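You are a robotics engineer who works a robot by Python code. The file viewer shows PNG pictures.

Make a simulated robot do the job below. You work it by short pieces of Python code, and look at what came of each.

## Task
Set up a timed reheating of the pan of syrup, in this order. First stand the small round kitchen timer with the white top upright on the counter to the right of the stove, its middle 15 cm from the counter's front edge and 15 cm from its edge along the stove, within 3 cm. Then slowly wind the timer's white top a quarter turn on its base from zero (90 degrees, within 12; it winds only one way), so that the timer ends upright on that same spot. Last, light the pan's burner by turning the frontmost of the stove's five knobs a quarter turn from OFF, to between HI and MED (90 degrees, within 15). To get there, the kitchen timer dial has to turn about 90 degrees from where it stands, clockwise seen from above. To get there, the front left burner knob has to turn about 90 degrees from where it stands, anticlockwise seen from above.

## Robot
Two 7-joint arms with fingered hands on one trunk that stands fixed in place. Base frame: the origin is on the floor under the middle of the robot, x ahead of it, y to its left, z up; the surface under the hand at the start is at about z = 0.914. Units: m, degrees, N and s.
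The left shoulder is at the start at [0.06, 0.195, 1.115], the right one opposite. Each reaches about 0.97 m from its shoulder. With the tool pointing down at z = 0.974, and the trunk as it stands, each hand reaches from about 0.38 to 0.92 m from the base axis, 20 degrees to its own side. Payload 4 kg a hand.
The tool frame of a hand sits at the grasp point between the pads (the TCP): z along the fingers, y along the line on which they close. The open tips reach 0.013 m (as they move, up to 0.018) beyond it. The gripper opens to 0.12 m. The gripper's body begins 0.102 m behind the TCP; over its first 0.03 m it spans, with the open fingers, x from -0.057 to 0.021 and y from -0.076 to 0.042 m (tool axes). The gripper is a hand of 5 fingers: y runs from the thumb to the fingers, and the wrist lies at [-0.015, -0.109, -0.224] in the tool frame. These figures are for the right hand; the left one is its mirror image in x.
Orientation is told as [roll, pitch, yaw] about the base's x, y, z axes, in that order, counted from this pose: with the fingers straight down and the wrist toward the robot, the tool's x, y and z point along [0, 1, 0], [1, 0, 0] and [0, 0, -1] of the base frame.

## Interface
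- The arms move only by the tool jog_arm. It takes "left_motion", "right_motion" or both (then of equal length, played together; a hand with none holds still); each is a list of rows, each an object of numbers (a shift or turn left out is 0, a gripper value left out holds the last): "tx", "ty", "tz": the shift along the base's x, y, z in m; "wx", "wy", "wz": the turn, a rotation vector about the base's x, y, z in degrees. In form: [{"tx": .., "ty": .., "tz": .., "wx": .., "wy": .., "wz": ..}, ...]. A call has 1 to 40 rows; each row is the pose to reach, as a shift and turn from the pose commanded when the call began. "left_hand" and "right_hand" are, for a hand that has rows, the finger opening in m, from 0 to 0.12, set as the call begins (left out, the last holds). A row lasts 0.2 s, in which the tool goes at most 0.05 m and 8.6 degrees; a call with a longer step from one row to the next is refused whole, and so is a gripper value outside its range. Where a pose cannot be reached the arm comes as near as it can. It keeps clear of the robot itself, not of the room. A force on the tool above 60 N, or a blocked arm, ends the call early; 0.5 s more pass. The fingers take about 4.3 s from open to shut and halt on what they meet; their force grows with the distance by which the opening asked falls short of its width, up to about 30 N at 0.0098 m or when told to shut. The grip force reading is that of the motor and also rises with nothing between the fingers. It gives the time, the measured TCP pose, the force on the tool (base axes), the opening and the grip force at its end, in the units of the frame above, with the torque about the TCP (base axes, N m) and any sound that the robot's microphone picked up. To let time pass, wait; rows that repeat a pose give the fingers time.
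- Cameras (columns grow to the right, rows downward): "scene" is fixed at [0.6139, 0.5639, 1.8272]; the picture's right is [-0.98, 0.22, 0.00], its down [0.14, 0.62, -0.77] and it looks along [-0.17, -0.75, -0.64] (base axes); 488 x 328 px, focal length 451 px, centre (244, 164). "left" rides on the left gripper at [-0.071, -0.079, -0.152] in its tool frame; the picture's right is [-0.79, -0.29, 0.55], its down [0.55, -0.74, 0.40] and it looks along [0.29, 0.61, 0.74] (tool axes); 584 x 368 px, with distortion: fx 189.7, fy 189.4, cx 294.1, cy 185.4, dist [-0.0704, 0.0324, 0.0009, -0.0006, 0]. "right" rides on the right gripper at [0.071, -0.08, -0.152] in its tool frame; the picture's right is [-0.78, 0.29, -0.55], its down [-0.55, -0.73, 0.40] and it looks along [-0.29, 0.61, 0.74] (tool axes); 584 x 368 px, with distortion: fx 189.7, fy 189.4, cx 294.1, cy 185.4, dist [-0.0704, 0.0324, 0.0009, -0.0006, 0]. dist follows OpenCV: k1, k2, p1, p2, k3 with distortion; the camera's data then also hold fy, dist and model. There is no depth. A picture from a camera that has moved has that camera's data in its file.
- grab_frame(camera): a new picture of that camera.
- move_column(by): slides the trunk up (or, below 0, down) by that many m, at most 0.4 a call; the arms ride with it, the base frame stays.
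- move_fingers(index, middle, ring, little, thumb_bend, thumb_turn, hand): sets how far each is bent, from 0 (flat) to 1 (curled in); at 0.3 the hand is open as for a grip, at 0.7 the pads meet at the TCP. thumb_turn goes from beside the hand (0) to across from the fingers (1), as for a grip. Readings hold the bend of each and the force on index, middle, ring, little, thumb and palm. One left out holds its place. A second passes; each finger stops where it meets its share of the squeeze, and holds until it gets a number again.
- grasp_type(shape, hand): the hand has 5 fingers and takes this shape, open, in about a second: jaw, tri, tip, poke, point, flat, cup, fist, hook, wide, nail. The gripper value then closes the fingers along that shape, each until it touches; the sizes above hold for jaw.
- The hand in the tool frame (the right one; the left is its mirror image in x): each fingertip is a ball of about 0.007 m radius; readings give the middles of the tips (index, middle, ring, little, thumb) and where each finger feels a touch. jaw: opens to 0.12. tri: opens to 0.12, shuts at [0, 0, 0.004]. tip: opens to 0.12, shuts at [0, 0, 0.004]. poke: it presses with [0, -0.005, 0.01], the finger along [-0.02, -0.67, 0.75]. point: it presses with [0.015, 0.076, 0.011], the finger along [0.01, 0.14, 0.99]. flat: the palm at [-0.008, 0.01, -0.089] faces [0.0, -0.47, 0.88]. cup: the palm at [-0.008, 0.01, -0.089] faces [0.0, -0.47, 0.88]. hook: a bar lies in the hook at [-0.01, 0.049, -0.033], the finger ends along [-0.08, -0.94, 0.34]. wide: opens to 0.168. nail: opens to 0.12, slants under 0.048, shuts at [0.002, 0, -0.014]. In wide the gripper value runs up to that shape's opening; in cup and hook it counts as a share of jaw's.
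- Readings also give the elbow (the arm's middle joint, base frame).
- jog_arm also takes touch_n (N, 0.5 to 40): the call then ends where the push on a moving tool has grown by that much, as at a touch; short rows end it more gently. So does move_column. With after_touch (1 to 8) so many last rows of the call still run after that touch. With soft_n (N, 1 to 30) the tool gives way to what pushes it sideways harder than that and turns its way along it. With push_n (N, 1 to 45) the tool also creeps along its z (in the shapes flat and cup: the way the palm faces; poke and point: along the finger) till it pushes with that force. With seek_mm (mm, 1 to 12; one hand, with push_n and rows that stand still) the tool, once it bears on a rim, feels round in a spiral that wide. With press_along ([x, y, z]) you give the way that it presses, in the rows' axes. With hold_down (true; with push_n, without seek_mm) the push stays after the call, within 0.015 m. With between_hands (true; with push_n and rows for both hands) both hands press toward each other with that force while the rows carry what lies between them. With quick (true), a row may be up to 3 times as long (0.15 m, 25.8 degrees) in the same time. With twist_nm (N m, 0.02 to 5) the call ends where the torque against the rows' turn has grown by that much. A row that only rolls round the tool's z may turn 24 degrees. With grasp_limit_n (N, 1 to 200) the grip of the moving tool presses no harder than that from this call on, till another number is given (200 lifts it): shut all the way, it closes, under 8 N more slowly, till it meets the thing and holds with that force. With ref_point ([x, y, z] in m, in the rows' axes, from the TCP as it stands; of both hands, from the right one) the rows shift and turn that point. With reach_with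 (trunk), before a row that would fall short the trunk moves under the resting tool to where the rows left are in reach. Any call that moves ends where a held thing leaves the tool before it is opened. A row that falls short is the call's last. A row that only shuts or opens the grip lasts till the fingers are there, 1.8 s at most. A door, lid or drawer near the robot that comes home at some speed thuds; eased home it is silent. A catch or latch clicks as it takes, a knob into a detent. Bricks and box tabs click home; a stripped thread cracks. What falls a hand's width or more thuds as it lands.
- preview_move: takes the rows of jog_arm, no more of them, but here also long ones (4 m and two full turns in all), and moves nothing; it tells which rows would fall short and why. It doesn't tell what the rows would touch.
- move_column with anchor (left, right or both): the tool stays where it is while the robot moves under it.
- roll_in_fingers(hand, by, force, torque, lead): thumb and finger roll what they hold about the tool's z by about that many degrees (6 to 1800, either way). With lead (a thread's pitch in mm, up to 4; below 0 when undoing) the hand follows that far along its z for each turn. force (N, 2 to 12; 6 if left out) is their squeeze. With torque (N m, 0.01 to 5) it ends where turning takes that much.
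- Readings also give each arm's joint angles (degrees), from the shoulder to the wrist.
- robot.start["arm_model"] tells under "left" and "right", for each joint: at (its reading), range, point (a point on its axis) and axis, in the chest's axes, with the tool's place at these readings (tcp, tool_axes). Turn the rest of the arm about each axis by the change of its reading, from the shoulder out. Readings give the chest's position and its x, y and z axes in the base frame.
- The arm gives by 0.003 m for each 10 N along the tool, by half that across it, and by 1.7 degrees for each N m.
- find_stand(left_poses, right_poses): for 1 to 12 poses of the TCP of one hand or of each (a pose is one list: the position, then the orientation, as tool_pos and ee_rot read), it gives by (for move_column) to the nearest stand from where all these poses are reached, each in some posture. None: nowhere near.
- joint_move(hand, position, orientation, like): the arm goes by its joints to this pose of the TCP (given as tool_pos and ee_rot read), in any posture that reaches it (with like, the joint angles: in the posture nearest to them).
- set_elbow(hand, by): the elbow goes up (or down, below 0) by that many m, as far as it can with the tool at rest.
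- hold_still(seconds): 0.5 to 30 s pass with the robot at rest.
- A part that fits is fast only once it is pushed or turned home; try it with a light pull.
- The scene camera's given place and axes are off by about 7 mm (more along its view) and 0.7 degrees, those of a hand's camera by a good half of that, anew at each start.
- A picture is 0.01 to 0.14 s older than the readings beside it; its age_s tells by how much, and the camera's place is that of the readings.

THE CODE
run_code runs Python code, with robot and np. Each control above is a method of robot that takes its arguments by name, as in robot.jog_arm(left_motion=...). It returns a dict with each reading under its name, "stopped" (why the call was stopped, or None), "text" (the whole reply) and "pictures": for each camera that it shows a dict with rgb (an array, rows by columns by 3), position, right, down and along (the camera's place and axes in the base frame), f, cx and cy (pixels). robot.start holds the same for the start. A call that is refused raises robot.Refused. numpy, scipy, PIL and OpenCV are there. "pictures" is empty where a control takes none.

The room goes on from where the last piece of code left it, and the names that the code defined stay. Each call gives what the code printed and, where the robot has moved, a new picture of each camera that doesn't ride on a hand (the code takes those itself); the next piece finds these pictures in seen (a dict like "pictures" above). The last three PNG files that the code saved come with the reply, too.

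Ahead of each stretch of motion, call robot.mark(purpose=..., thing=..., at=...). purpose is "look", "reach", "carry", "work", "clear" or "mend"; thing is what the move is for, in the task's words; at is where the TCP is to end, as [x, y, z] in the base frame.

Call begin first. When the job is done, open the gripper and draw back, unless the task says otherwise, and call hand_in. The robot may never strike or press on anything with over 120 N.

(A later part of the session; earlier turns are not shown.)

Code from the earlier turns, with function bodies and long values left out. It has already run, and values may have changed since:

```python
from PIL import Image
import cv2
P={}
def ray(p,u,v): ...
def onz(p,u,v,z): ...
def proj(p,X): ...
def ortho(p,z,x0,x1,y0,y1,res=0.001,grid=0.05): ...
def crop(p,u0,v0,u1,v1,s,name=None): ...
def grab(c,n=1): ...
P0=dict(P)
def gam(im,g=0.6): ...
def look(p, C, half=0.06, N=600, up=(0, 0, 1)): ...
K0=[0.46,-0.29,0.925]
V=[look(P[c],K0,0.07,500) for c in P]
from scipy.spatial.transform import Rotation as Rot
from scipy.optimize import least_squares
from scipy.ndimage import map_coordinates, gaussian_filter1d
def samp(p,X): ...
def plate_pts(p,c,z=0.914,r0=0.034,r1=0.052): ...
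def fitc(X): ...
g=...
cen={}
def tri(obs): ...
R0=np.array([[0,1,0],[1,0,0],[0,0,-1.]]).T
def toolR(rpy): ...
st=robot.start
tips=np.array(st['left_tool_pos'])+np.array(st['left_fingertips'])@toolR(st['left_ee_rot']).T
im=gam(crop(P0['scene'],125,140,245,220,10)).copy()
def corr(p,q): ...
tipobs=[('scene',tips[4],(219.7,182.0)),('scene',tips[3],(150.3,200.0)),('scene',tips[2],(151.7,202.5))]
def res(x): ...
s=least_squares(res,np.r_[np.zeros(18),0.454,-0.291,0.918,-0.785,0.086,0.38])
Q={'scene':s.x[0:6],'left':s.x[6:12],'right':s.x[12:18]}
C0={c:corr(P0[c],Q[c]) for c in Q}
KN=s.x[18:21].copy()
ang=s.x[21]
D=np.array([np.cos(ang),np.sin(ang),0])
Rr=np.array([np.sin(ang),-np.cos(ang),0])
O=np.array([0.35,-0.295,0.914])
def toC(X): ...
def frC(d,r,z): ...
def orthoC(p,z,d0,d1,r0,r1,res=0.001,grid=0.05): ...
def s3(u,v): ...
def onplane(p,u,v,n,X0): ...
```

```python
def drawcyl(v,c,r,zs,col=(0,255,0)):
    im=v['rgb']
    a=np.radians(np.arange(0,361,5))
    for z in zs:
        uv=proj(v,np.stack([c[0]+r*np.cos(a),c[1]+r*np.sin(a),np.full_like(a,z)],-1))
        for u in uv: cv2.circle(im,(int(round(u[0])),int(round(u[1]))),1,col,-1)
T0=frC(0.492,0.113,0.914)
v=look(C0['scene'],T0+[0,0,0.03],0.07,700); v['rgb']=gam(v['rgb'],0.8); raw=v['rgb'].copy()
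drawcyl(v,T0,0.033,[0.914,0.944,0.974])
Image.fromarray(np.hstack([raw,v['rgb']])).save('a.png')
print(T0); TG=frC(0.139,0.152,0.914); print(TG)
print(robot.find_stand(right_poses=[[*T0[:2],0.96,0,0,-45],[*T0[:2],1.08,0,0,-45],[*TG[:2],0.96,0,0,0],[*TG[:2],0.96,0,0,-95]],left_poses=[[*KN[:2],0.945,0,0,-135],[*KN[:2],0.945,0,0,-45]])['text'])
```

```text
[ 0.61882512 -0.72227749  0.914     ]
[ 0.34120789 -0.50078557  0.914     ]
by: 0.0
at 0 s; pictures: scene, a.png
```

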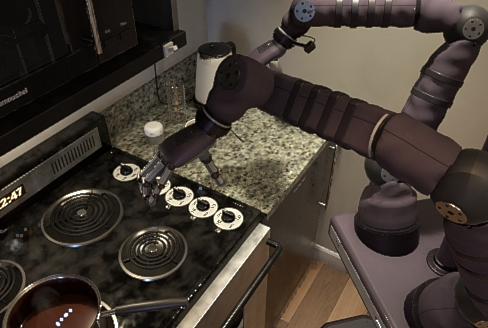

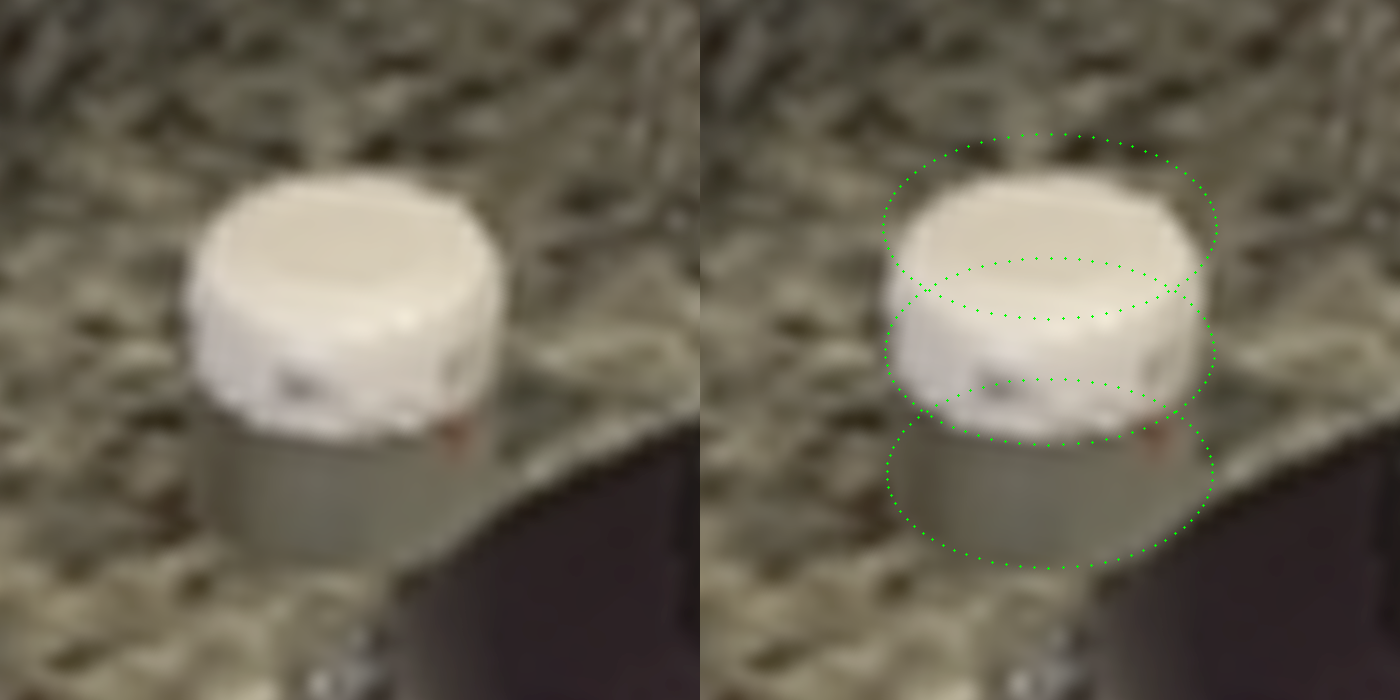

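```python
from scipy.interpolate import PchipInterpolator
S=robot.start
CMD={h:np.r_[S[h+'_tool_pos'],0.0] for h in('left','right')}
def row(d): return dict(tx=float(d[0]),ty=float(d[1]),tz=float(d[2]),wz=float(d[3]))
def path(start,wps,v=0.042,w=7.5,nmin=3,ramp=0.25):
    W=np.array([start]+[np.array(x,float) for x in wps])
    seg=np.maximum(np.linalg.norm(np.diff(W[:,:3],axis=0),axis=1)/v,np.abs(np.diff(W[:,3]))/w)+1e-6
    t=np.r_[0,np.cumsum(seg)]; f=PchipInterpolator(t,W)
    for n in range(max(nmin,int(t[-1])),41):
        u=np.linspace(0,1,1001); vel=np.minimum(1,np.minimum(u,1-u)/ramp); s=np.cumsum(vel); s/=s[-1]
        X=f(np.interp(np.linspace(0,1,n+1),u,s)*t[-1]); d=np.diff(X,axis=0)
        if np.linalg.norm(d[:,:3],axis=1).max()<=v*1.1 and np.abs(d[:,3]).max()<=w*1.1: break
    return X[1:]
def show(r,h):
    print('t',r['time_s'],'stopped',r['stopped'])
    for k in ['tool_pos','ee_rot','ft_force','torque','grip_width','finger_force','finger forces','fingertips','joint angles','elbow']: print(' ',k,r[h+'_'+k])
    known=set(robot.start.keys())
    for k in r:
        if k not in known: print(' *',k,r[k])
def go(h,wps,hand=None,v=0.042,w=7.5,nmin=3,ramp=0.25,**kw):
    global S
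    X=path(CMD[h],wps,v,w,nmin,ramp)
    a={h+'_motion':[row(x-CMD[h]) for x in X]}
    if hand is not None: a[h+'_hand']=hand
    S=robot.jog_arm(**a,**kw)
    CMD[h]=X[-1].copy()
    if S['stopped'] or 'push_n' in kw: CMD[h]=np.r_[S[h+'_tool_pos'],S[h+'_ee_rot'][2]]
    show(S,h); return S
def prev(h,wps):
    print(robot.preview_move(**{h+'_motion':[row(np.array(x)-CMD[h]) for x in wps]})['text'])
T0=np.array([0.620,-0.719,0.914])
prev('right',[[*T0[:2],1.04,-45],[*T0[:2],0.959,-45],[*T0[:2],1.08,-45],[*TG[:2],1.08,-45],[*TG[:2],0.959,-45],[*TG[:2],0.959,10],[*TG[:2],0.959,-85]])
prev('right',[[*T0[:2],1.04,-20],[*T0[:2],0.959,-20],[*T0[:2],1.08,-20],[*TG[:2],1.08,-20],[*TG[:2],0.959,-20],[*TG[:2],0.959,-70],[*TG[:2],0.959,-120]])
prev('left',[[*KN[:2],1.04,-135],[*KN[:2],0.945,-135],[*KN[:2],0.945,-90],[*KN[:2],0.945,-40]])
```

```text
every row is in reach
right fingertips at the last pose, as now bent (base frame): [[0.352, -0.566, 0.955], [0.335, -0.568, 0.955], [0.318, -0.57, 0.96], [0.304, -0.573, 0.978], [0.335, -0.433, 0.958]]
every row is in reach
right fingertips at the last pose, as now bent (base frame): [[0.312, -0.561, 0.955], [0.297, -0.553, 0.955], [0.282, -0.545, 0.96], [0.269, -0.538, 0.978], [0.374, -0.442, 0.958]]
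every row is in reach
left fingertips at the last pose, as now bent (base frame): [[0.5, -0.337, 0.94], [0.511, -0.324, 0.94], [0.522, -0.312, 0.945], [0.533, -0.301, 0.963], [0.401, -0.247, 0.943]]
at 0 s; pictures: scene
```

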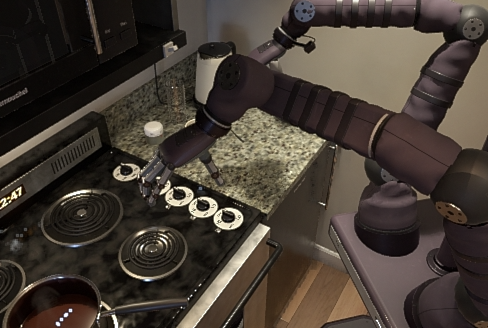

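```python
robot.mark(purpose='reach',thing='kitchen timer',at=[0.620,-0.719,0.959])
robot.grasp_type(shape='tri',hand='right')
go('right',[[0.53,-0.635,1.085,-33],[*T0[:2],1.03,-45]],hand=0.095)
def cam(c,n=4): return corr(grab(c,n),Q[c])
R1=cam('right'); S1=cam('scene')
Image.fromarray(gam(R1['rgb'],0.8)).resize((1460,920),Image.LANCZOS).save('a.png')
vs=[]
for p in (R1,S1):
    v=look(p,T0+[0,0,0.03],0.07,700); v['rgb']=gam(v['rgb'],0.8); drawcyl(v,T0,0.031,[0.914,0.944,0.967]); vs.append(v['rgb'])
Image.fromarray(np.hstack(vs)).save('b.png')
```

```text
t 4.8 stopped None
  tool_pos [0.6179, -0.7186, 1.0303]
  ee_rot [0.0, 0.0, -44.9]
  ft_force [-0.4, 0.2, 0.2]
  torque [-0.02, -0.03, -0.01]
  grip_width 0.0956
  finger_force 0.0
  finger forces [0.0, 0.1, 0.0, 0.0, 0.0, 0.0]
  fingertips [[0.009, 0.0544, 0.0051], [-0.0089, 0.0545, 0.0062], [-0.0243, -0.0094, -0.0642], [-0.0364, -0.0105, -0.0726], [0.0006, -0.0561, 0.0045]]
  joint angles [31.7, 37.3, -3.8, 58.9, -28.3, 37.3, 21.5]
  elbow [0.2651, -0.4069, 1.3113]
 * right joints allow a turn about the tool's z of [60.0, -40.0]
at 5 s; pictures: scene, a.png, b.png
```

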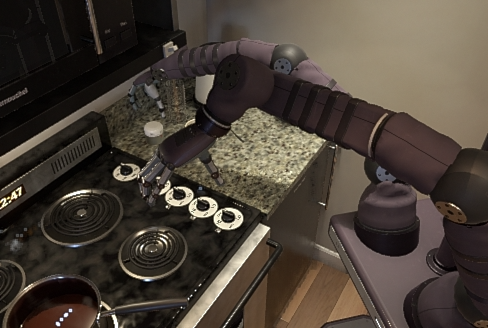

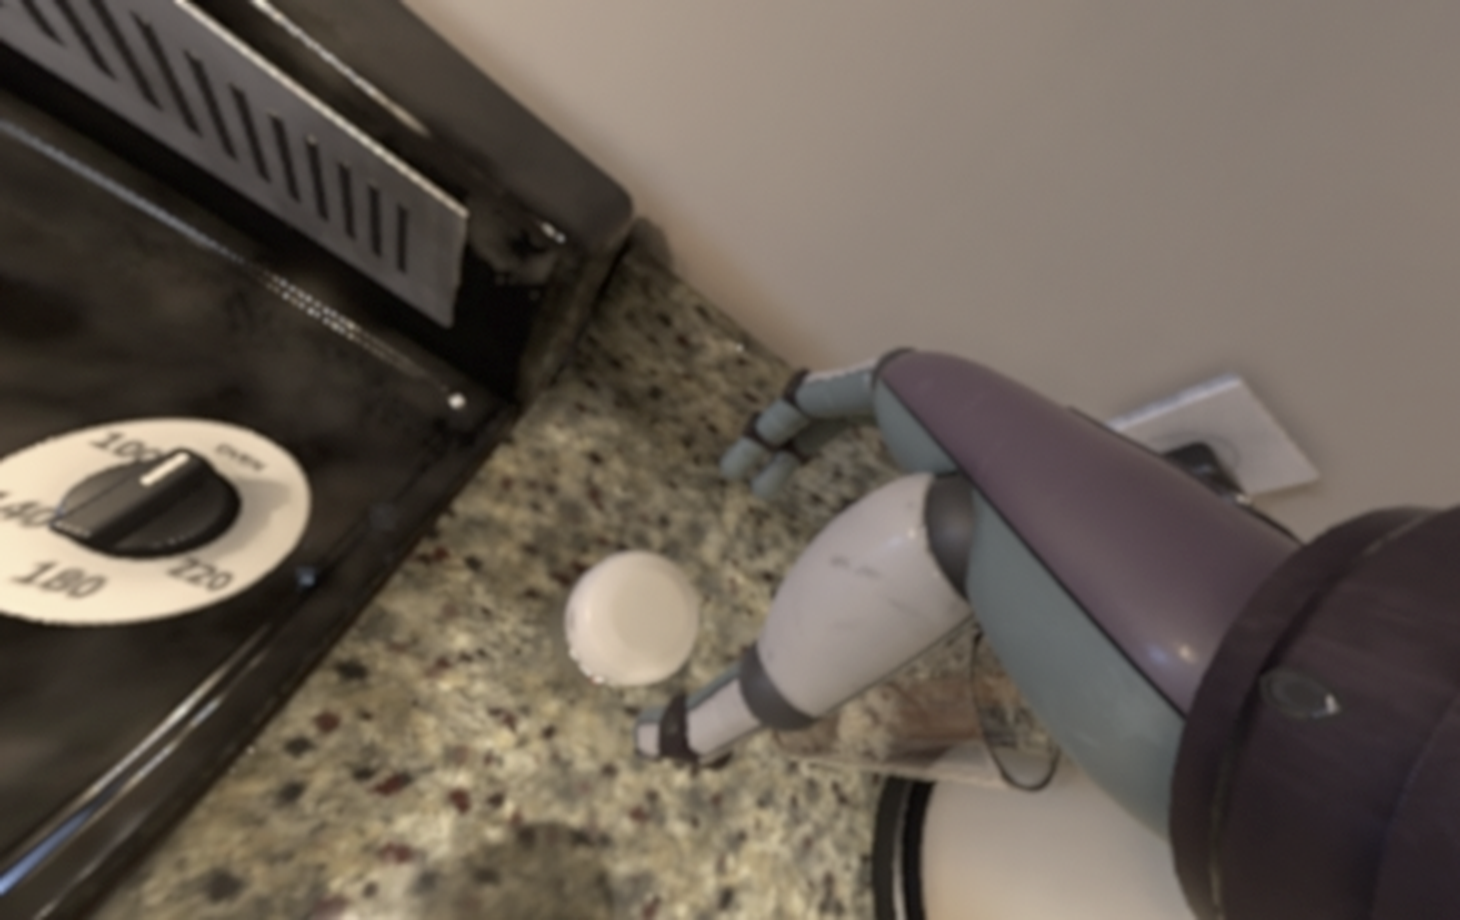

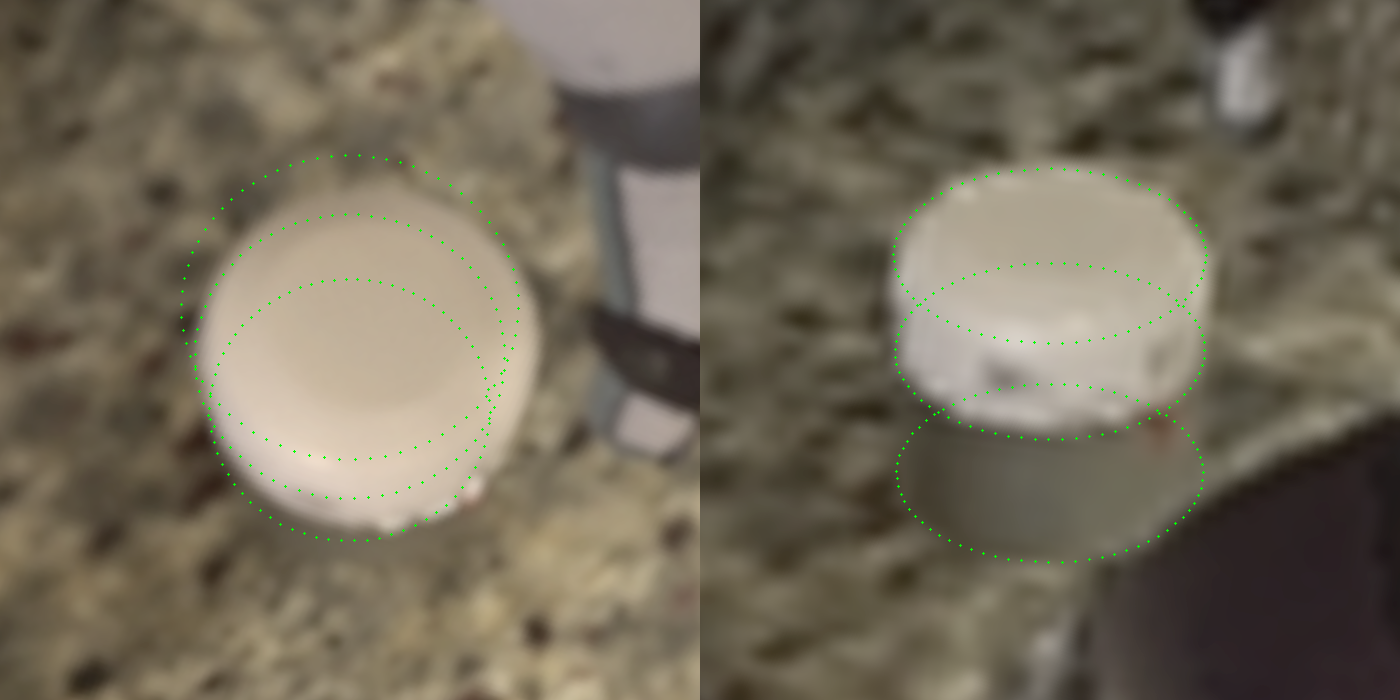

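```python
v=look(R1,T0+[0,0,0.03],0.07,700)
print(onz(v,370,318,0.970), onz(v,368,385,0.944))
v2=look(S1,T0+[0,0,0.03],0.07,700)
print(tri([(v,(370,318)),(v2,(352,238))]), tri([(v,(368,385)),(v2,(351,344))]))
T1=np.r_[onz(v,369,384,0.944)[:2],0.914]
vs=[]
for p in (R1,S1):
    v=look(p,T1+[0,0,0.03],0.07,700); v['rgb']=gam(v['rgb'],0.8); drawcyl(v,T1,0.0315,[0.914,0.946,0.964]);drawcyl(v,T1,0.022,[0.974],(255,0,0)); vs.append(v['rgb'])
Image.fromarray(np.hstack(vs)).save('b.png')
def tipsW(S,h): return np.array(S[h+'_tool_pos'])+np.array(S[h+'_fingertips'])@toolR(S[h+'_ee_rot']).T
tp=tipsW(S,'right'); vs=[]
for p in (R1,S1):
    v=look(p,S['right_tool_pos'],0.09,700); v['rgb']=gam(v['rgb'],0.7)
    for X in tp[[0,1,4]]:
        u=proj(v,X); cv2.circle(v['rgb'],(int(u[0]),int(u[1])),int(0.007*v['f']/np.linalg.norm(X-v['position'])),(0,255,0),1)
    vs.append(v['rgb'])
Image.fromarray(np.hstack(vs)).save('a.png')
print(S['text'])
```

```text
[ 0.61600651 -0.71400902  0.97      ] [ 0.61590122 -0.71155037  0.944     ]
(array([ 0.6176979 , -0.7111429 ,  0.97612968]), [0.0018, 0.0018]) (array([ 0.61772345, -0.70788764,  0.95299588]), [0.0019, 0.0019])
time_s: 4.8
left_tool_pos: [0.5696, -0.0906, 1.2421]
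left_ee_rot: [0.1, 0.1, -0.2]
left_ft_force: [0.4, -0.4, 0.1]
left_torque: [0.0, 0.0, 0.02]
left_grip_width: 0.1196
left_finger_force: 0.1
left_shape: jaw
left_bend: [0.3, 0.3, 0.3, 0.3, 0.3, 0.97]
left_finger forces: [0.0, 0.1, 0.0, 0.1, 0.0, 0.0]
left_fingertips: [[-0.0055, 0.0665, 0.005], [0.0111, 0.0673, 0.0039], [0.0284, 0.068, 0.0], [0.0431, 0.0687, -0.0188], [-0.0001, -0.0662, 0.0031]]
left_joint angles: [-26.6, 26.8, 28.1, 89.3, -58.3, 67.9, 68.4]
left_elbow: [0.2201, 0.2014, 1.4333]
right_tool_pos: [0.6179, -0.7186, 1.0303]
right_ee_rot: [0.0, 0.0, -44.9]
right_ft_force: [-0.4, 0.2, 0.2]
right_torque: [-0.02, -0.03, -0.01]
right_grip_width: 0.0956
right_finger_force: 0.0
right_shape: tri
right_bend: [0.38, 0.38, 0.95, 0.96, 0.38, 0.98]
right_finger forces: [0.0, 0.1, 0.0, 0.0, 0.0, 0.0]
right_fingertips: [[0.009, 0.0544, 0.0051], [-0.0089, 0.0545, 0.0062], [-0.0243, -0.0094, -0.0642], [-0.0364, -0.0105, -0.0726], [0.0006, -0.0561, 0.0045]]
right_joint angles: [31.7, 37.3, -3.8, 58.9, -28.3, 37.3, 21.5]
right_elbow: [0.2651, -0.4069, 1.3113]
right joints allow a turn about the tool's z of: [60.0, -40.0]
trunk travel left (down, up): [-0.537, 0.053]
chest position: [0.002, -0.0016, 1.115]
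chest axes: [[1.0, 0.0, -0.002], [0.0, 1.0, 0.0016], [0.002, -0.0016, 1.0]]
at 5 s; pictures: b.png, a.png
```

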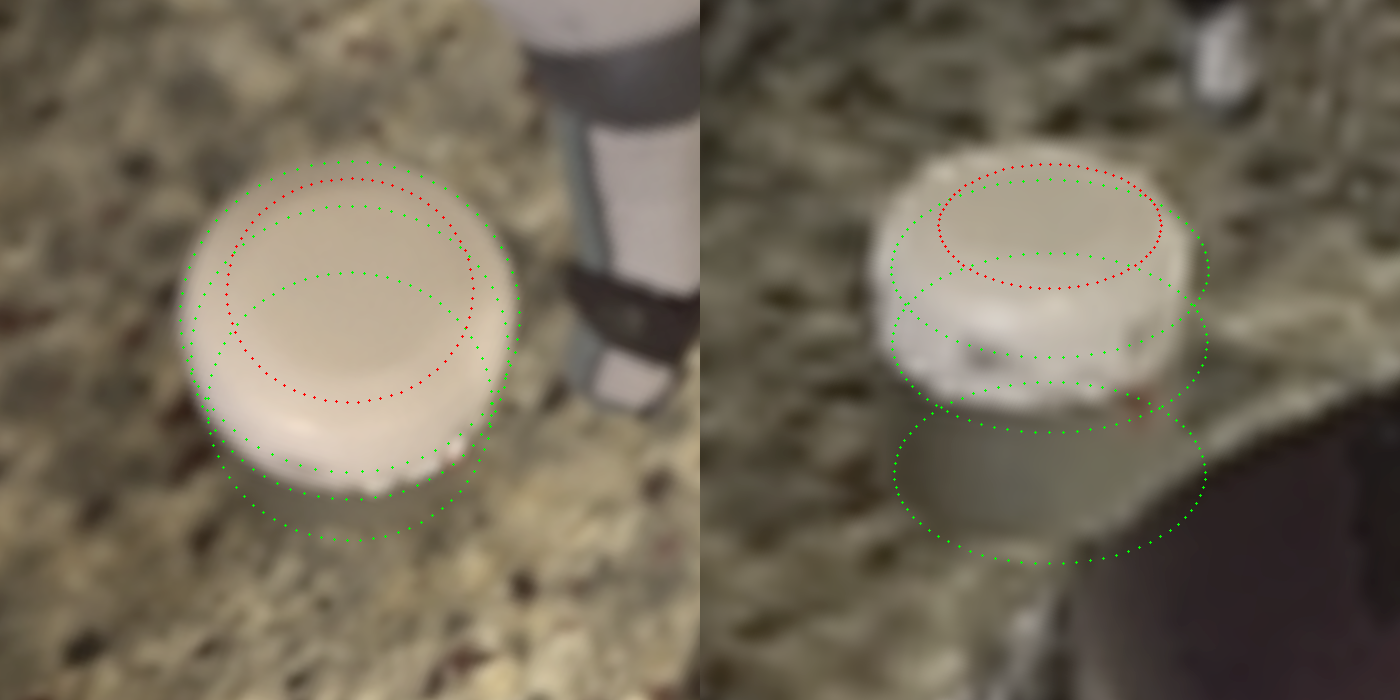

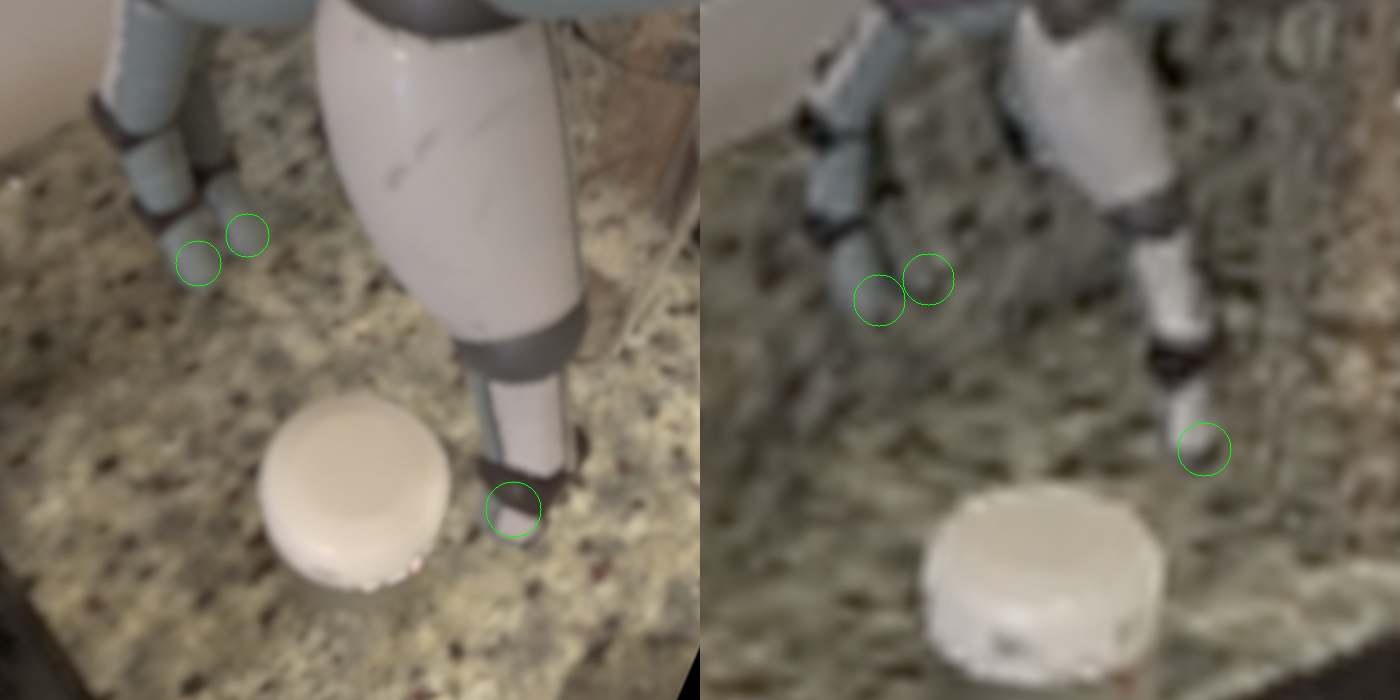

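```python
def sync(h): CMD[h]=np.r_[S[h+'_tool_pos'],S[h+'_ee_rot'][2]]
sync('right')
robot.mark(purpose='reach',thing='kitchen timer',at=[0.616,-0.712,0.960])
go('right',[[0.616,-0.712,1.0,-45],[0.616,-0.712,0.960,-45]],v=0.022)
if not S['stopped'] and np.linalg.norm(S['right_ft_force'])<3:
    S=robot.jog_arm(right_motion=[{'tz':0}],right_hand=0.052,grasp_limit_n=15)
    show(S,'right')
R2=cam('right'); S2=cam('scene')
vs=[]
for p in (R2,S2):
    v=look(p,T1+[0,0,0.04],0.07,700); v['rgb']=gam(v['rgb'],0.7); vs.append(v['rgb'])
Image.fromarray(np.hstack(vs)).save('b.png')
```

```text
t 6.1 stopped None
  tool_pos [0.6167, -0.7117, 0.9605]
  ee_rot [0.0, 0.1, -44.9]
  ft_force [0.7, -0.3, 0.3]
  torque [-0.01, 0.01, -0.01]
  grip_width 0.0956
  finger_force 0.0
  finger forces [0.1, 0.1, 0.0, 0.1, 0.0, 0.0]
  fingertips [[0.009, 0.0544, 0.0051], [-0.0089, 0.0545, 0.0062], [-0.0243, -0.0094, -0.0642], [-0.0364, -0.0105, -0.0726], [0.0006, -0.0561, 0.0045]]
  joint angles [30.5, 39.8, -8.6, 66.3, -29.0, 27.3, 25.5]
  elbow [0.2745, -0.4064, 1.3018]
 * right joints allow a turn about the tool's z of [60.0, -50.0]
t 8.0 stopped None
  tool_pos [0.6166, -0.7118, 0.9601]
  ee_rot [0.0, 0.1, -44.9]
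  ft_force [0.4, -0.3, -0.9]
  torque [-0.01, -0.01, -0.02]
  grip_width 0.0564
  finger_force 15.4
  finger forces [6.7, 7.0, 0.0, 0.1, 13.2, 0.0]
  fingertips [[0.0086, 0.0353, 0.0056], [-0.0092, 0.0355, 0.004], [-0.0242, -0.0091, -0.0743], [-0.0369, -0.0095, -0.0818], [0.0002, -0.0355, 0.004]]
  joint angles [30.5, 39.9, -8.6, 66.3, -29.0, 27.3, 25.5]
  elbow [0.2745, -0.4064, 1.3018]
 * left_mean force [-0.06, -0.19, 0.01]
 * right_mean force [-0.14, 0.23, 0.01]
 * right_touch [[0.0089, 0.0314, 0.0055], [-0.0081, 0.031, 0.0044], None, None, [0.0003, -0.0304, 0.0036]]
 * right joints allow a turn about the tool's z of [60.0, -50.0]
at 8 s; pictures: scene, b.png
```

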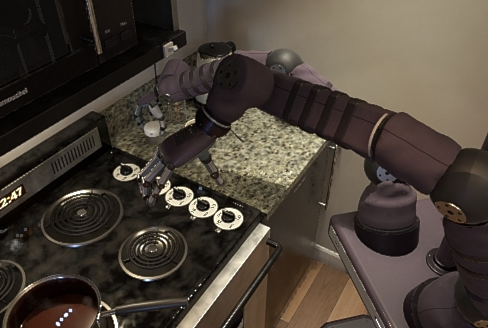

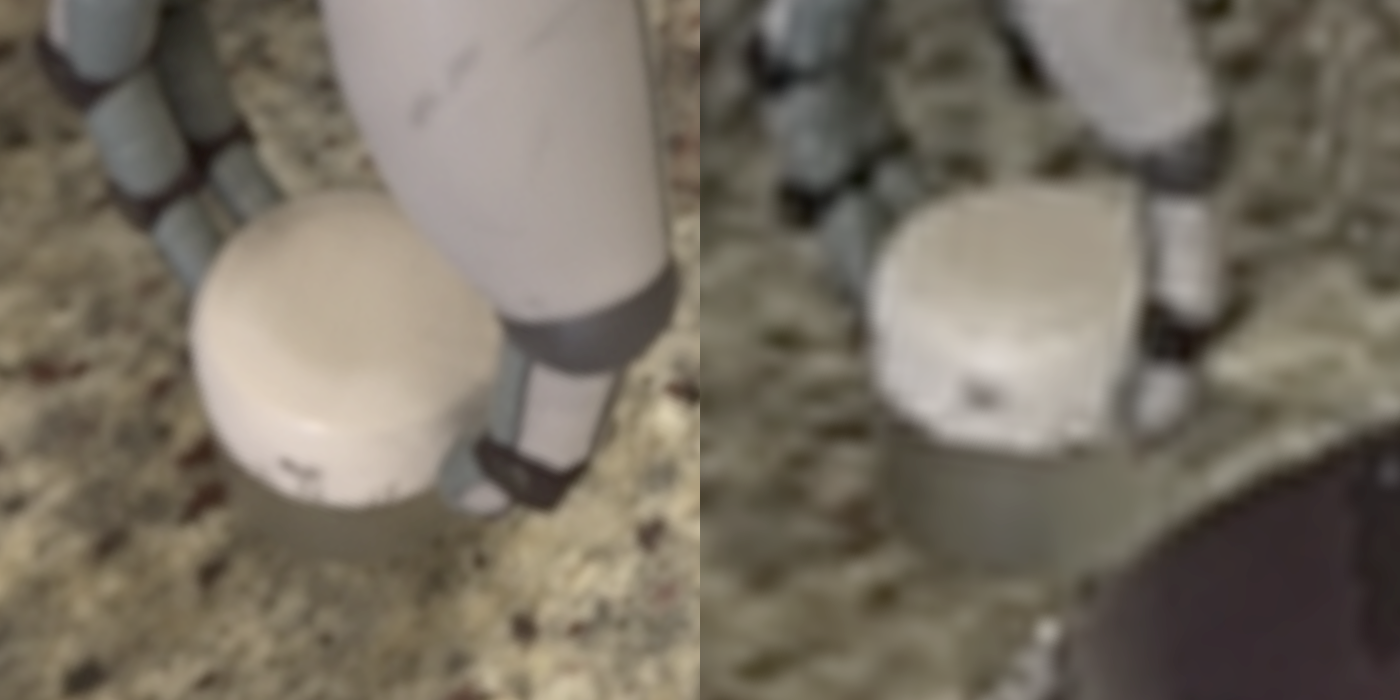

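```python
sync('right')
robot.mark(purpose='carry',thing='kitchen timer',at=[float(TG[0]),float(TG[1]),0.960])
c=toC(T1); print(c)
wp=lambda d,r,z,y: [*frC(d,r,z),y]
go('right',[wp(c[0]-0.002,c[1],1.035,-45),wp(0.43,0.115,1.088,-45),wp(0.23,0.143,1.088,-45),wp(0.142,0.152,1.02,-45),wp(0.139,0.152,0.970,-45)],v=0.036,ramp=0.22)
R3=cam('right'); S3=cam('scene')
Image.fromarray(np.hstack([orthoC(p,0.914,-0.08,0.45,-0.15,0.4,res=0.0008) for p in (S3,R3)])).save('a.png')
```

```text
[0.48238455 0.10775445 0.914     ]
t 12.9 stopped None
  tool_pos [0.3422, -0.5013, 0.9716]
  ee_rot [0.0, 0.1, -45.5]
  ft_force [-0.4, 0.3, -1.5]
  torque [0.0, 0.01, 0.0]
  grip_width 0.0549
  finger_force 9.0
  finger forces [4.3, 5.0, 0.0, 0.1, 9.3, 0.1]
  fingertips [[0.0086, 0.0353, 0.0056], [-0.0096, 0.0352, 0.0052], [-0.024, -0.0061, -0.0779], [-0.038, -0.0068, -0.0837], [-0.0004, -0.0366, 0.0045]]
  joint angles [32.9, -11.6, -21.8, 146.1, -146.5, 10.0, 128.2]
  elbow [0.023, -0.3087, 1.4464]
 * right_touch [[0.0082, 0.0299, 0.0053], [-0.008, 0.0314, 0.0048], None, None, [0.0003, -0.03, 0.0036]]
 * right joints allow a turn about the tool's z of [0.0, -100.0]
at 13 s; pictures: scene, a.png
```

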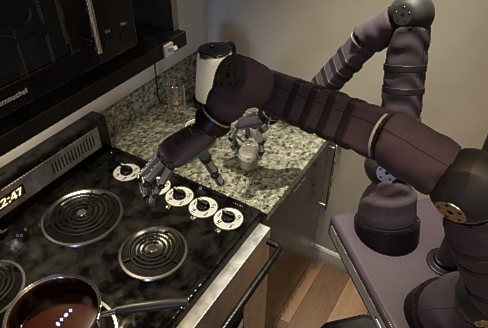

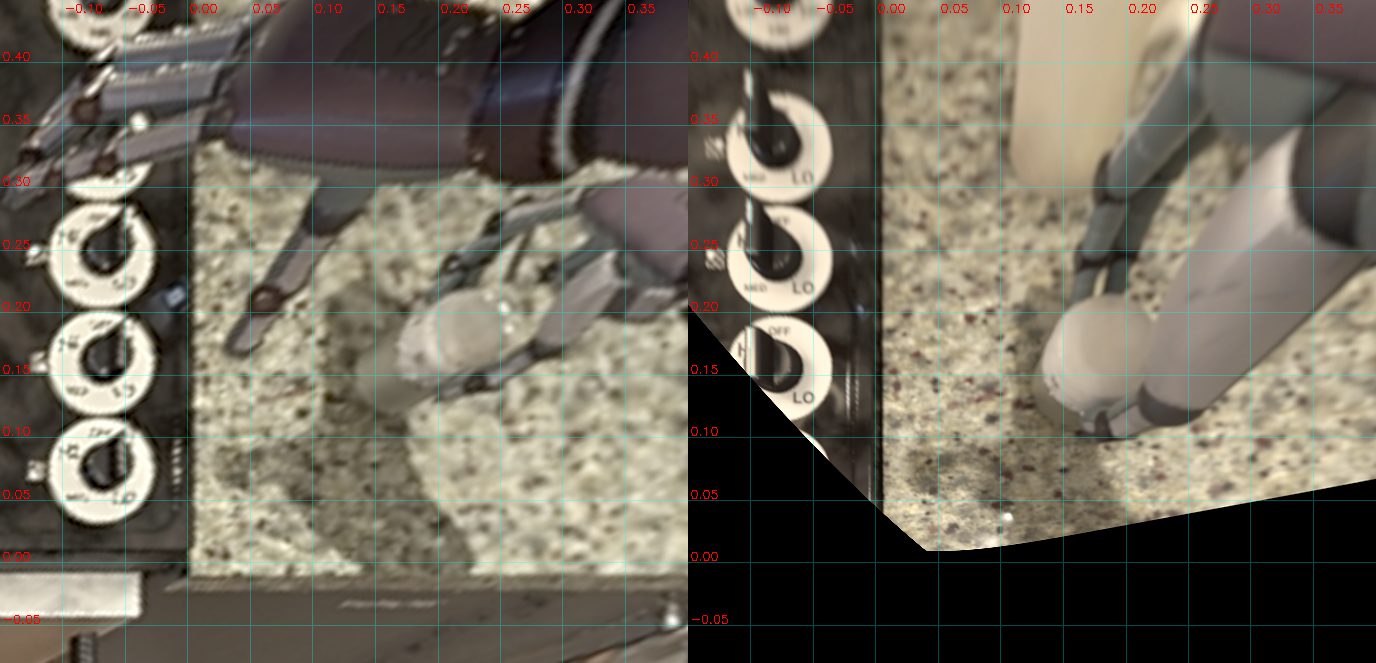

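```python
sync('right')
S=robot.jog_arm(right_motion=[{'tz':-z} for z in (0.004,0.007,0.009,0.011,0.0125,0.014,0.0155,0.017)],touch_n=3)
show(S,'right'); sync('right')
print(S['text'][-600:])
p=CMD['right'][:3]
for y in (50,60,70): prev('right',[[*p,0],[*p,y]])
```

```text
t 14.7 stopped stopped in row 7 (right hand): the force on the tool changed by as much as was asked; the commanded pose now lies on the row's line, as far along as the tool got
  tool_pos [0.3408, -0.5002, 0.961]
  ee_rot [0.0, 0.1, -45.5]
  ft_force [0.4, 0.3, 0.5]
  torque [0.02, -0.03, -0.03]
  grip_width 0.0553
  finger_force 10.8
  finger forces [4.3, 5.2, 0.1, 0.1, 9.5, 0.1]
  fingertips [[0.0086, 0.0353, 0.0056], [-0.0091, 0.0348, 0.0039], [-0.024, -0.0061, -0.0779], [-0.038, -0.0068, -0.0837], [-0.0004, -0.0366, 0.0045]]
  joint angles [27.6, -10.1, -28.0, 145.6, -152.5, 10.9, 133.4]
  elbow [0.0264, -0.3185, 1.4458]
 * right_touch [[0.0074, 0.0295, 0.0049], [-0.0086, 0.0296, 0.0041], None, None, [-0.0012, -0.0309, 0.0042]]
 * right joints allow a turn about the tool's z of [0.0, 0.0]
 * stopped in row 7 (right hand) the force on the tool changed by as much as was asked; the commanded pose now lies on the row's line, as far along as the tool got
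5]]
right_touch: [[0.0074, 0.0295, 0.0049], [-0.0086, 0.0296, 0.0041], -, -, [-0.0012, -0.0309, 0.0042]]
right_joint angles: [27.6, -10.1, -28.0, 145.6, -152.5, 10.9, 133.4]
right_elbow: [0.0264, -0.3185, 1.4458]
right joints allow a turn about the tool's z of: [0.0, 0.0]
trunk travel left (down, up): [-0.537, 0.053]
chest position: [0.0013, -0.0024, 1.1142]
chest axes: [[1.0, 0.0, -0.0011], [0.0, 1.0, 0.0012], [0.0011, -0.0012, 1.0]]
stopped in row 7 (right hand): the force on the tool changed by as much as was asked; the commanded pose now lies on the row's line, as far along as the tool got
every row is in reach
right fingertips at the last pose, as now bent (base frame): [[0.357, -0.468, 0.955], [0.371, -0.48, 0.956], [0.357, -0.521, 1.038], [0.367, -0.53, 1.044], [0.319, -0.528, 0.956]]
every row is in reach
right fingertips at the last pose, as now bent (base frame): [[0.352, -0.466, 0.955], [0.367, -0.475, 0.956], [0.36, -0.518, 1.038], [0.371, -0.526, 1.044], [0.324, -0.532, 0.956]]
right hand would fall short: row 2 (row 2: joint 3, 5 at its end (1 is at the shoulder); short by 0.001 m and 8.0 degrees; another posture of the arm reaches the last pose; with reach_with the robot looks for a place from which the rows are in reach)
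right fingertips at the last pose, as now bent (base frame): [[0.345, -0.465, 0.955], [0.362, -0.471, 0.956], [0.363, -0.514, 1.038], [0.375, -0.52, 1.044], [0.33, -0.535, 0.956]]
at 15 s; pictures: scene
```

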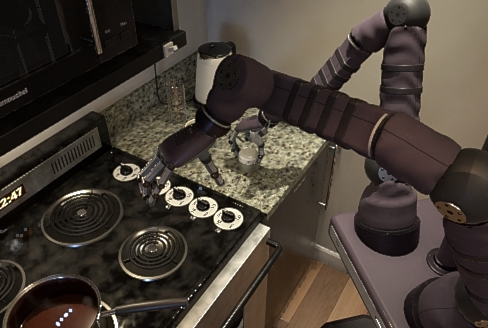

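```python
AM=robot.start['arm_model']
def fk(h,q,dz=0.0,full=False):
    m=AM[h]; R=np.eye(3); t=np.zeros(3); pts=[]
    for i in range(7):
        p=np.array(m['point'][i]); a=np.array(m['axis'][i])
        pts.append(R@p+t)
        Ri=Rot.from_rotvec(a/np.linalg.norm(a)*np.radians(q[i]-m['at'][i])).as_matrix()
        t=R@(p-Ri@p)+t; R=R@Ri
    ch=np.array([0.002,-0.001,1.1145+dz])
    X=R@np.array(m['tcp'])+t+ch; A=R@np.array(m['tool_axes']).T
    return (X,A,np.array(pts)+ch) if full else (X,A)
print(fk('right',S['right_joint angles']))
def ik(h,pose,q0,dz=0.0):
    Rt=toolR([0,0,pose[3]]); rg=np.array(AM[h]['range'])
    q0=np.clip(q0,rg[:,0]+1.01,rg[:,1]-1.01)
    def f(q):
        X,A=fk(h,q,dz); return np.r_[(X-pose[:3])*1000,np.degrees(Rot.from_matrix(A@Rt.T).as_rotvec())*3,(q-q0)*0.02]
    s=least_squares(f,q0,bounds=(rg[:,0]+1,rg[:,1]-1)); return s.x,np.linalg.norm(s.fun[:6])
p=CMD['right'][:3]
q=np.array(S['right_joint angles'])
for y in range(-45,66,10):
    q,e=ik('right',np.r_[p,y],q); print(y,q.round(0),round(e,1),toC(fk('right',q,full=True)[2][3]).round(2))
print()
q=np.array(S['right_joint angles'])
for y in range(-45,-146,-10):
    q,e=ik('right',np.r_[p,y],q); print(y,q.round(0),round(e,1),toC(fk('right',q,full=True)[2][3]).round(2))
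print()
prev('right',[[*p,y] for y in list(range(-38,53,10))+list(range(42,-50,-10))])
prev('right',[[*p,y] for y in range(-55,-146,-10)])
```

```text
(array([ 0.34229597, -0.49880356,  0.96177985]), array([[ 7.12911050e-01,  7.01252620e-01,  2.02316362e-03],
       [ 7.01252085e-01, -7.12914091e-01,  1.37521337e-03],
       [ 2.40587235e-03,  4.37140785e-04, -9.99997753e-01]]))
-45 [  27.  -10.  -29.  145. -154.   10.  134.] 0.0 [-0.21  0.24  1.45]
-35 [   3.  -13.  -54.  143. -163.    6.  130.] 0.0 [-0.22  0.28  1.43]
-25 [ -10.  -17.  -68.  141. -163.    1.  118.] 0.0 [-0.22  0.31  1.42]
-15 [ -17.  -19.  -76.  138. -163.   -5.  107.] 0.0 [-0.22  0.32  1.41]
-5 [ -22.  -21.  -81.  135. -163.  -12.   98.] 0.0 [-0.21  0.33  1.4 ]
5 [ -27.  -21.  -86.  132. -163.  -20.   89.] 0.0 [-0.2   0.34  1.4 ]
15 [ -32.  -20.  -92.  128. -163.  -28.   81.] 0.0 [-0.19  0.33  1.39]
25 [ -39.  -18.  -99.  125. -163.  -36.   74.] 0.0 [-0.17  0.33  1.39]
35 [ -48.  -17. -108.  121. -163.  -44.   66.] 0.0 [-0.16  0.32  1.39]
45 [ -60.  -15. -120.  117. -163.  -51.   59.] 0.0 [-0.14  0.3   1.39]
55 [ -76.  -13. -137.  114. -163.  -58.   51.] 0.0 [-0.12  0.29  1.4 ]
65 [ -85.  -12. -146.  112. -163.  -63.   42.] 7.8 [-0.12  0.28  1.4 ]

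-45 [  27.  -10.  -29.  145. -154.   10.  134.] 0.0 [-0.21  0.24  1.45]
-55 [  74.  -11.   18.  146. -152.   11.  147.] 0.1 [-0.21  0.2   1.46]
-65 [ 105.  -17.   49.  146. -150.    9.  159.] 0.0 [-0.21  0.13  1.46]
-75 [ 117.  -27.   62.  146. -142.    5.  167.] 0.0 [-0.2   0.07  1.46]
-85 [ 124.  -39.   68.  146. -131.   -2.  171.] 0.0 [-0.2  -0.    1.43]
-95 [ 128.  -51.   70.  146. -117.  -11.  171.] 7.1 [-0.21 -0.07  1.4 ]
-105 [ 128.  -49.   69.  146. -114.  -11.  171.] 30.8 [-0.21 -0.06  1.4 ]
-115 [ 128.  -44.   70.  146. -109.   -7.  171.] 54.6 [-0.2  -0.03  1.42]
-125 [128. -22.  98. 137. -49.  44. 137.] 12.7 [-0.17  0.07  1.45]
-135 [128. -22.  99. 135. -43.  48. 142.] 22.1 [-0.17  0.08  1.45]
-145 [128. -20.  99. 133. -39.  52. 147.] 31.2 [-0.17  0.09  1.45]

every row is in reach
right fingertips at the last pose, as now bent (base frame): [[0.372, -0.521, 0.955], [0.359, -0.533, 0.956], [0.32, -0.512, 1.038], [0.309, -0.521, 1.044], [0.318, -0.474, 0.956]]
right hand would fall short: row 6, 7, 8, 9, 10 (row 6: joint 1, 4, 7 at its end (1 is at the shoulder); short by 0.002 m and 11.0 degrees; another posture of the arm reaches the last pose; with reach_with the robot looks for a place from which the rows are in reach)
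right fingertips at the last pose, as now bent (base frame): [[0.319, -0.528, 0.955], [0.308, -0.514, 0.956], [0.333, -0.478, 1.038], [0.326, -0.466, 1.044], [0.371, -0.48, 0.956]]
at 15 s; pictures: scene
```

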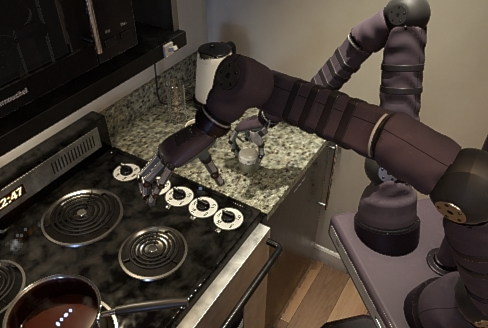

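```python
TP=np.array([0.341,-0.5005,0.914])
robot.mark(purpose='reach',thing="timer's white top",at=[0.341,-0.5005,0.962])
X=path(CMD['right'],[[*TP[:2],0.962,52]],w=6.5,ramp=0.25)
rows=[{'tz':0}]*3+[row(x-CMD['right']) for x in X]
S=robot.jog_arm(right_motion=rows,right_hand=0.084); show(S,'right'); sync('right')
R4=cam('right',6); S4=cam('scene',6)
vs=[]
for p in (R4,S4):
    v=look(p,TP+[0,0,0.04],0.07,700); v['rgb']=gam(v['rgb'],0.7); vs.append(v['rgb'])
Image.fromarray(np.hstack(vs)).save('b.png')
Image.fromarray(gam(R4['rgb'],0.8)).resize((1460,920),Image.LANCZOS).save('a.png')
Image.fromarray(np.hstack([orthoC(p,0.914,-0.08,0.45,-0.15,0.4,res=0.0008) for p in (S4,R4)])).save('c.png')
```

```text
t 20.3 stopped None
  tool_pos [0.3436, -0.5004, 0.9598]
  ee_rot [-0.1, -0.5, 52.3]
  ft_force [0.5, -0.4, -0.6]
  torque [-0.02, 0.0, 0.0]
  grip_width 0.0858
  finger_force 0.1
  finger forces [0.1, 0.0, 0.0, 0.1, 0.0, 0.1]
  fingertips [[0.0094, 0.0483, 0.0047], [-0.0086, 0.0492, 0.0048], [-0.0242, -0.0102, -0.0664], [-0.0374, -0.0106, -0.0739], [0.0006, -0.0504, 0.0037]]
  joint angles [-69.4, -13.7, -129.3, 114.6, -163.5, -56.1, 53.5]
  elbow [0.0483, -0.4137, 1.3936]
 * right joints allow a turn about the tool's z of [70.0, -10.0]
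at 20 s; pictures: scene, b.png, a.png, c.png
```

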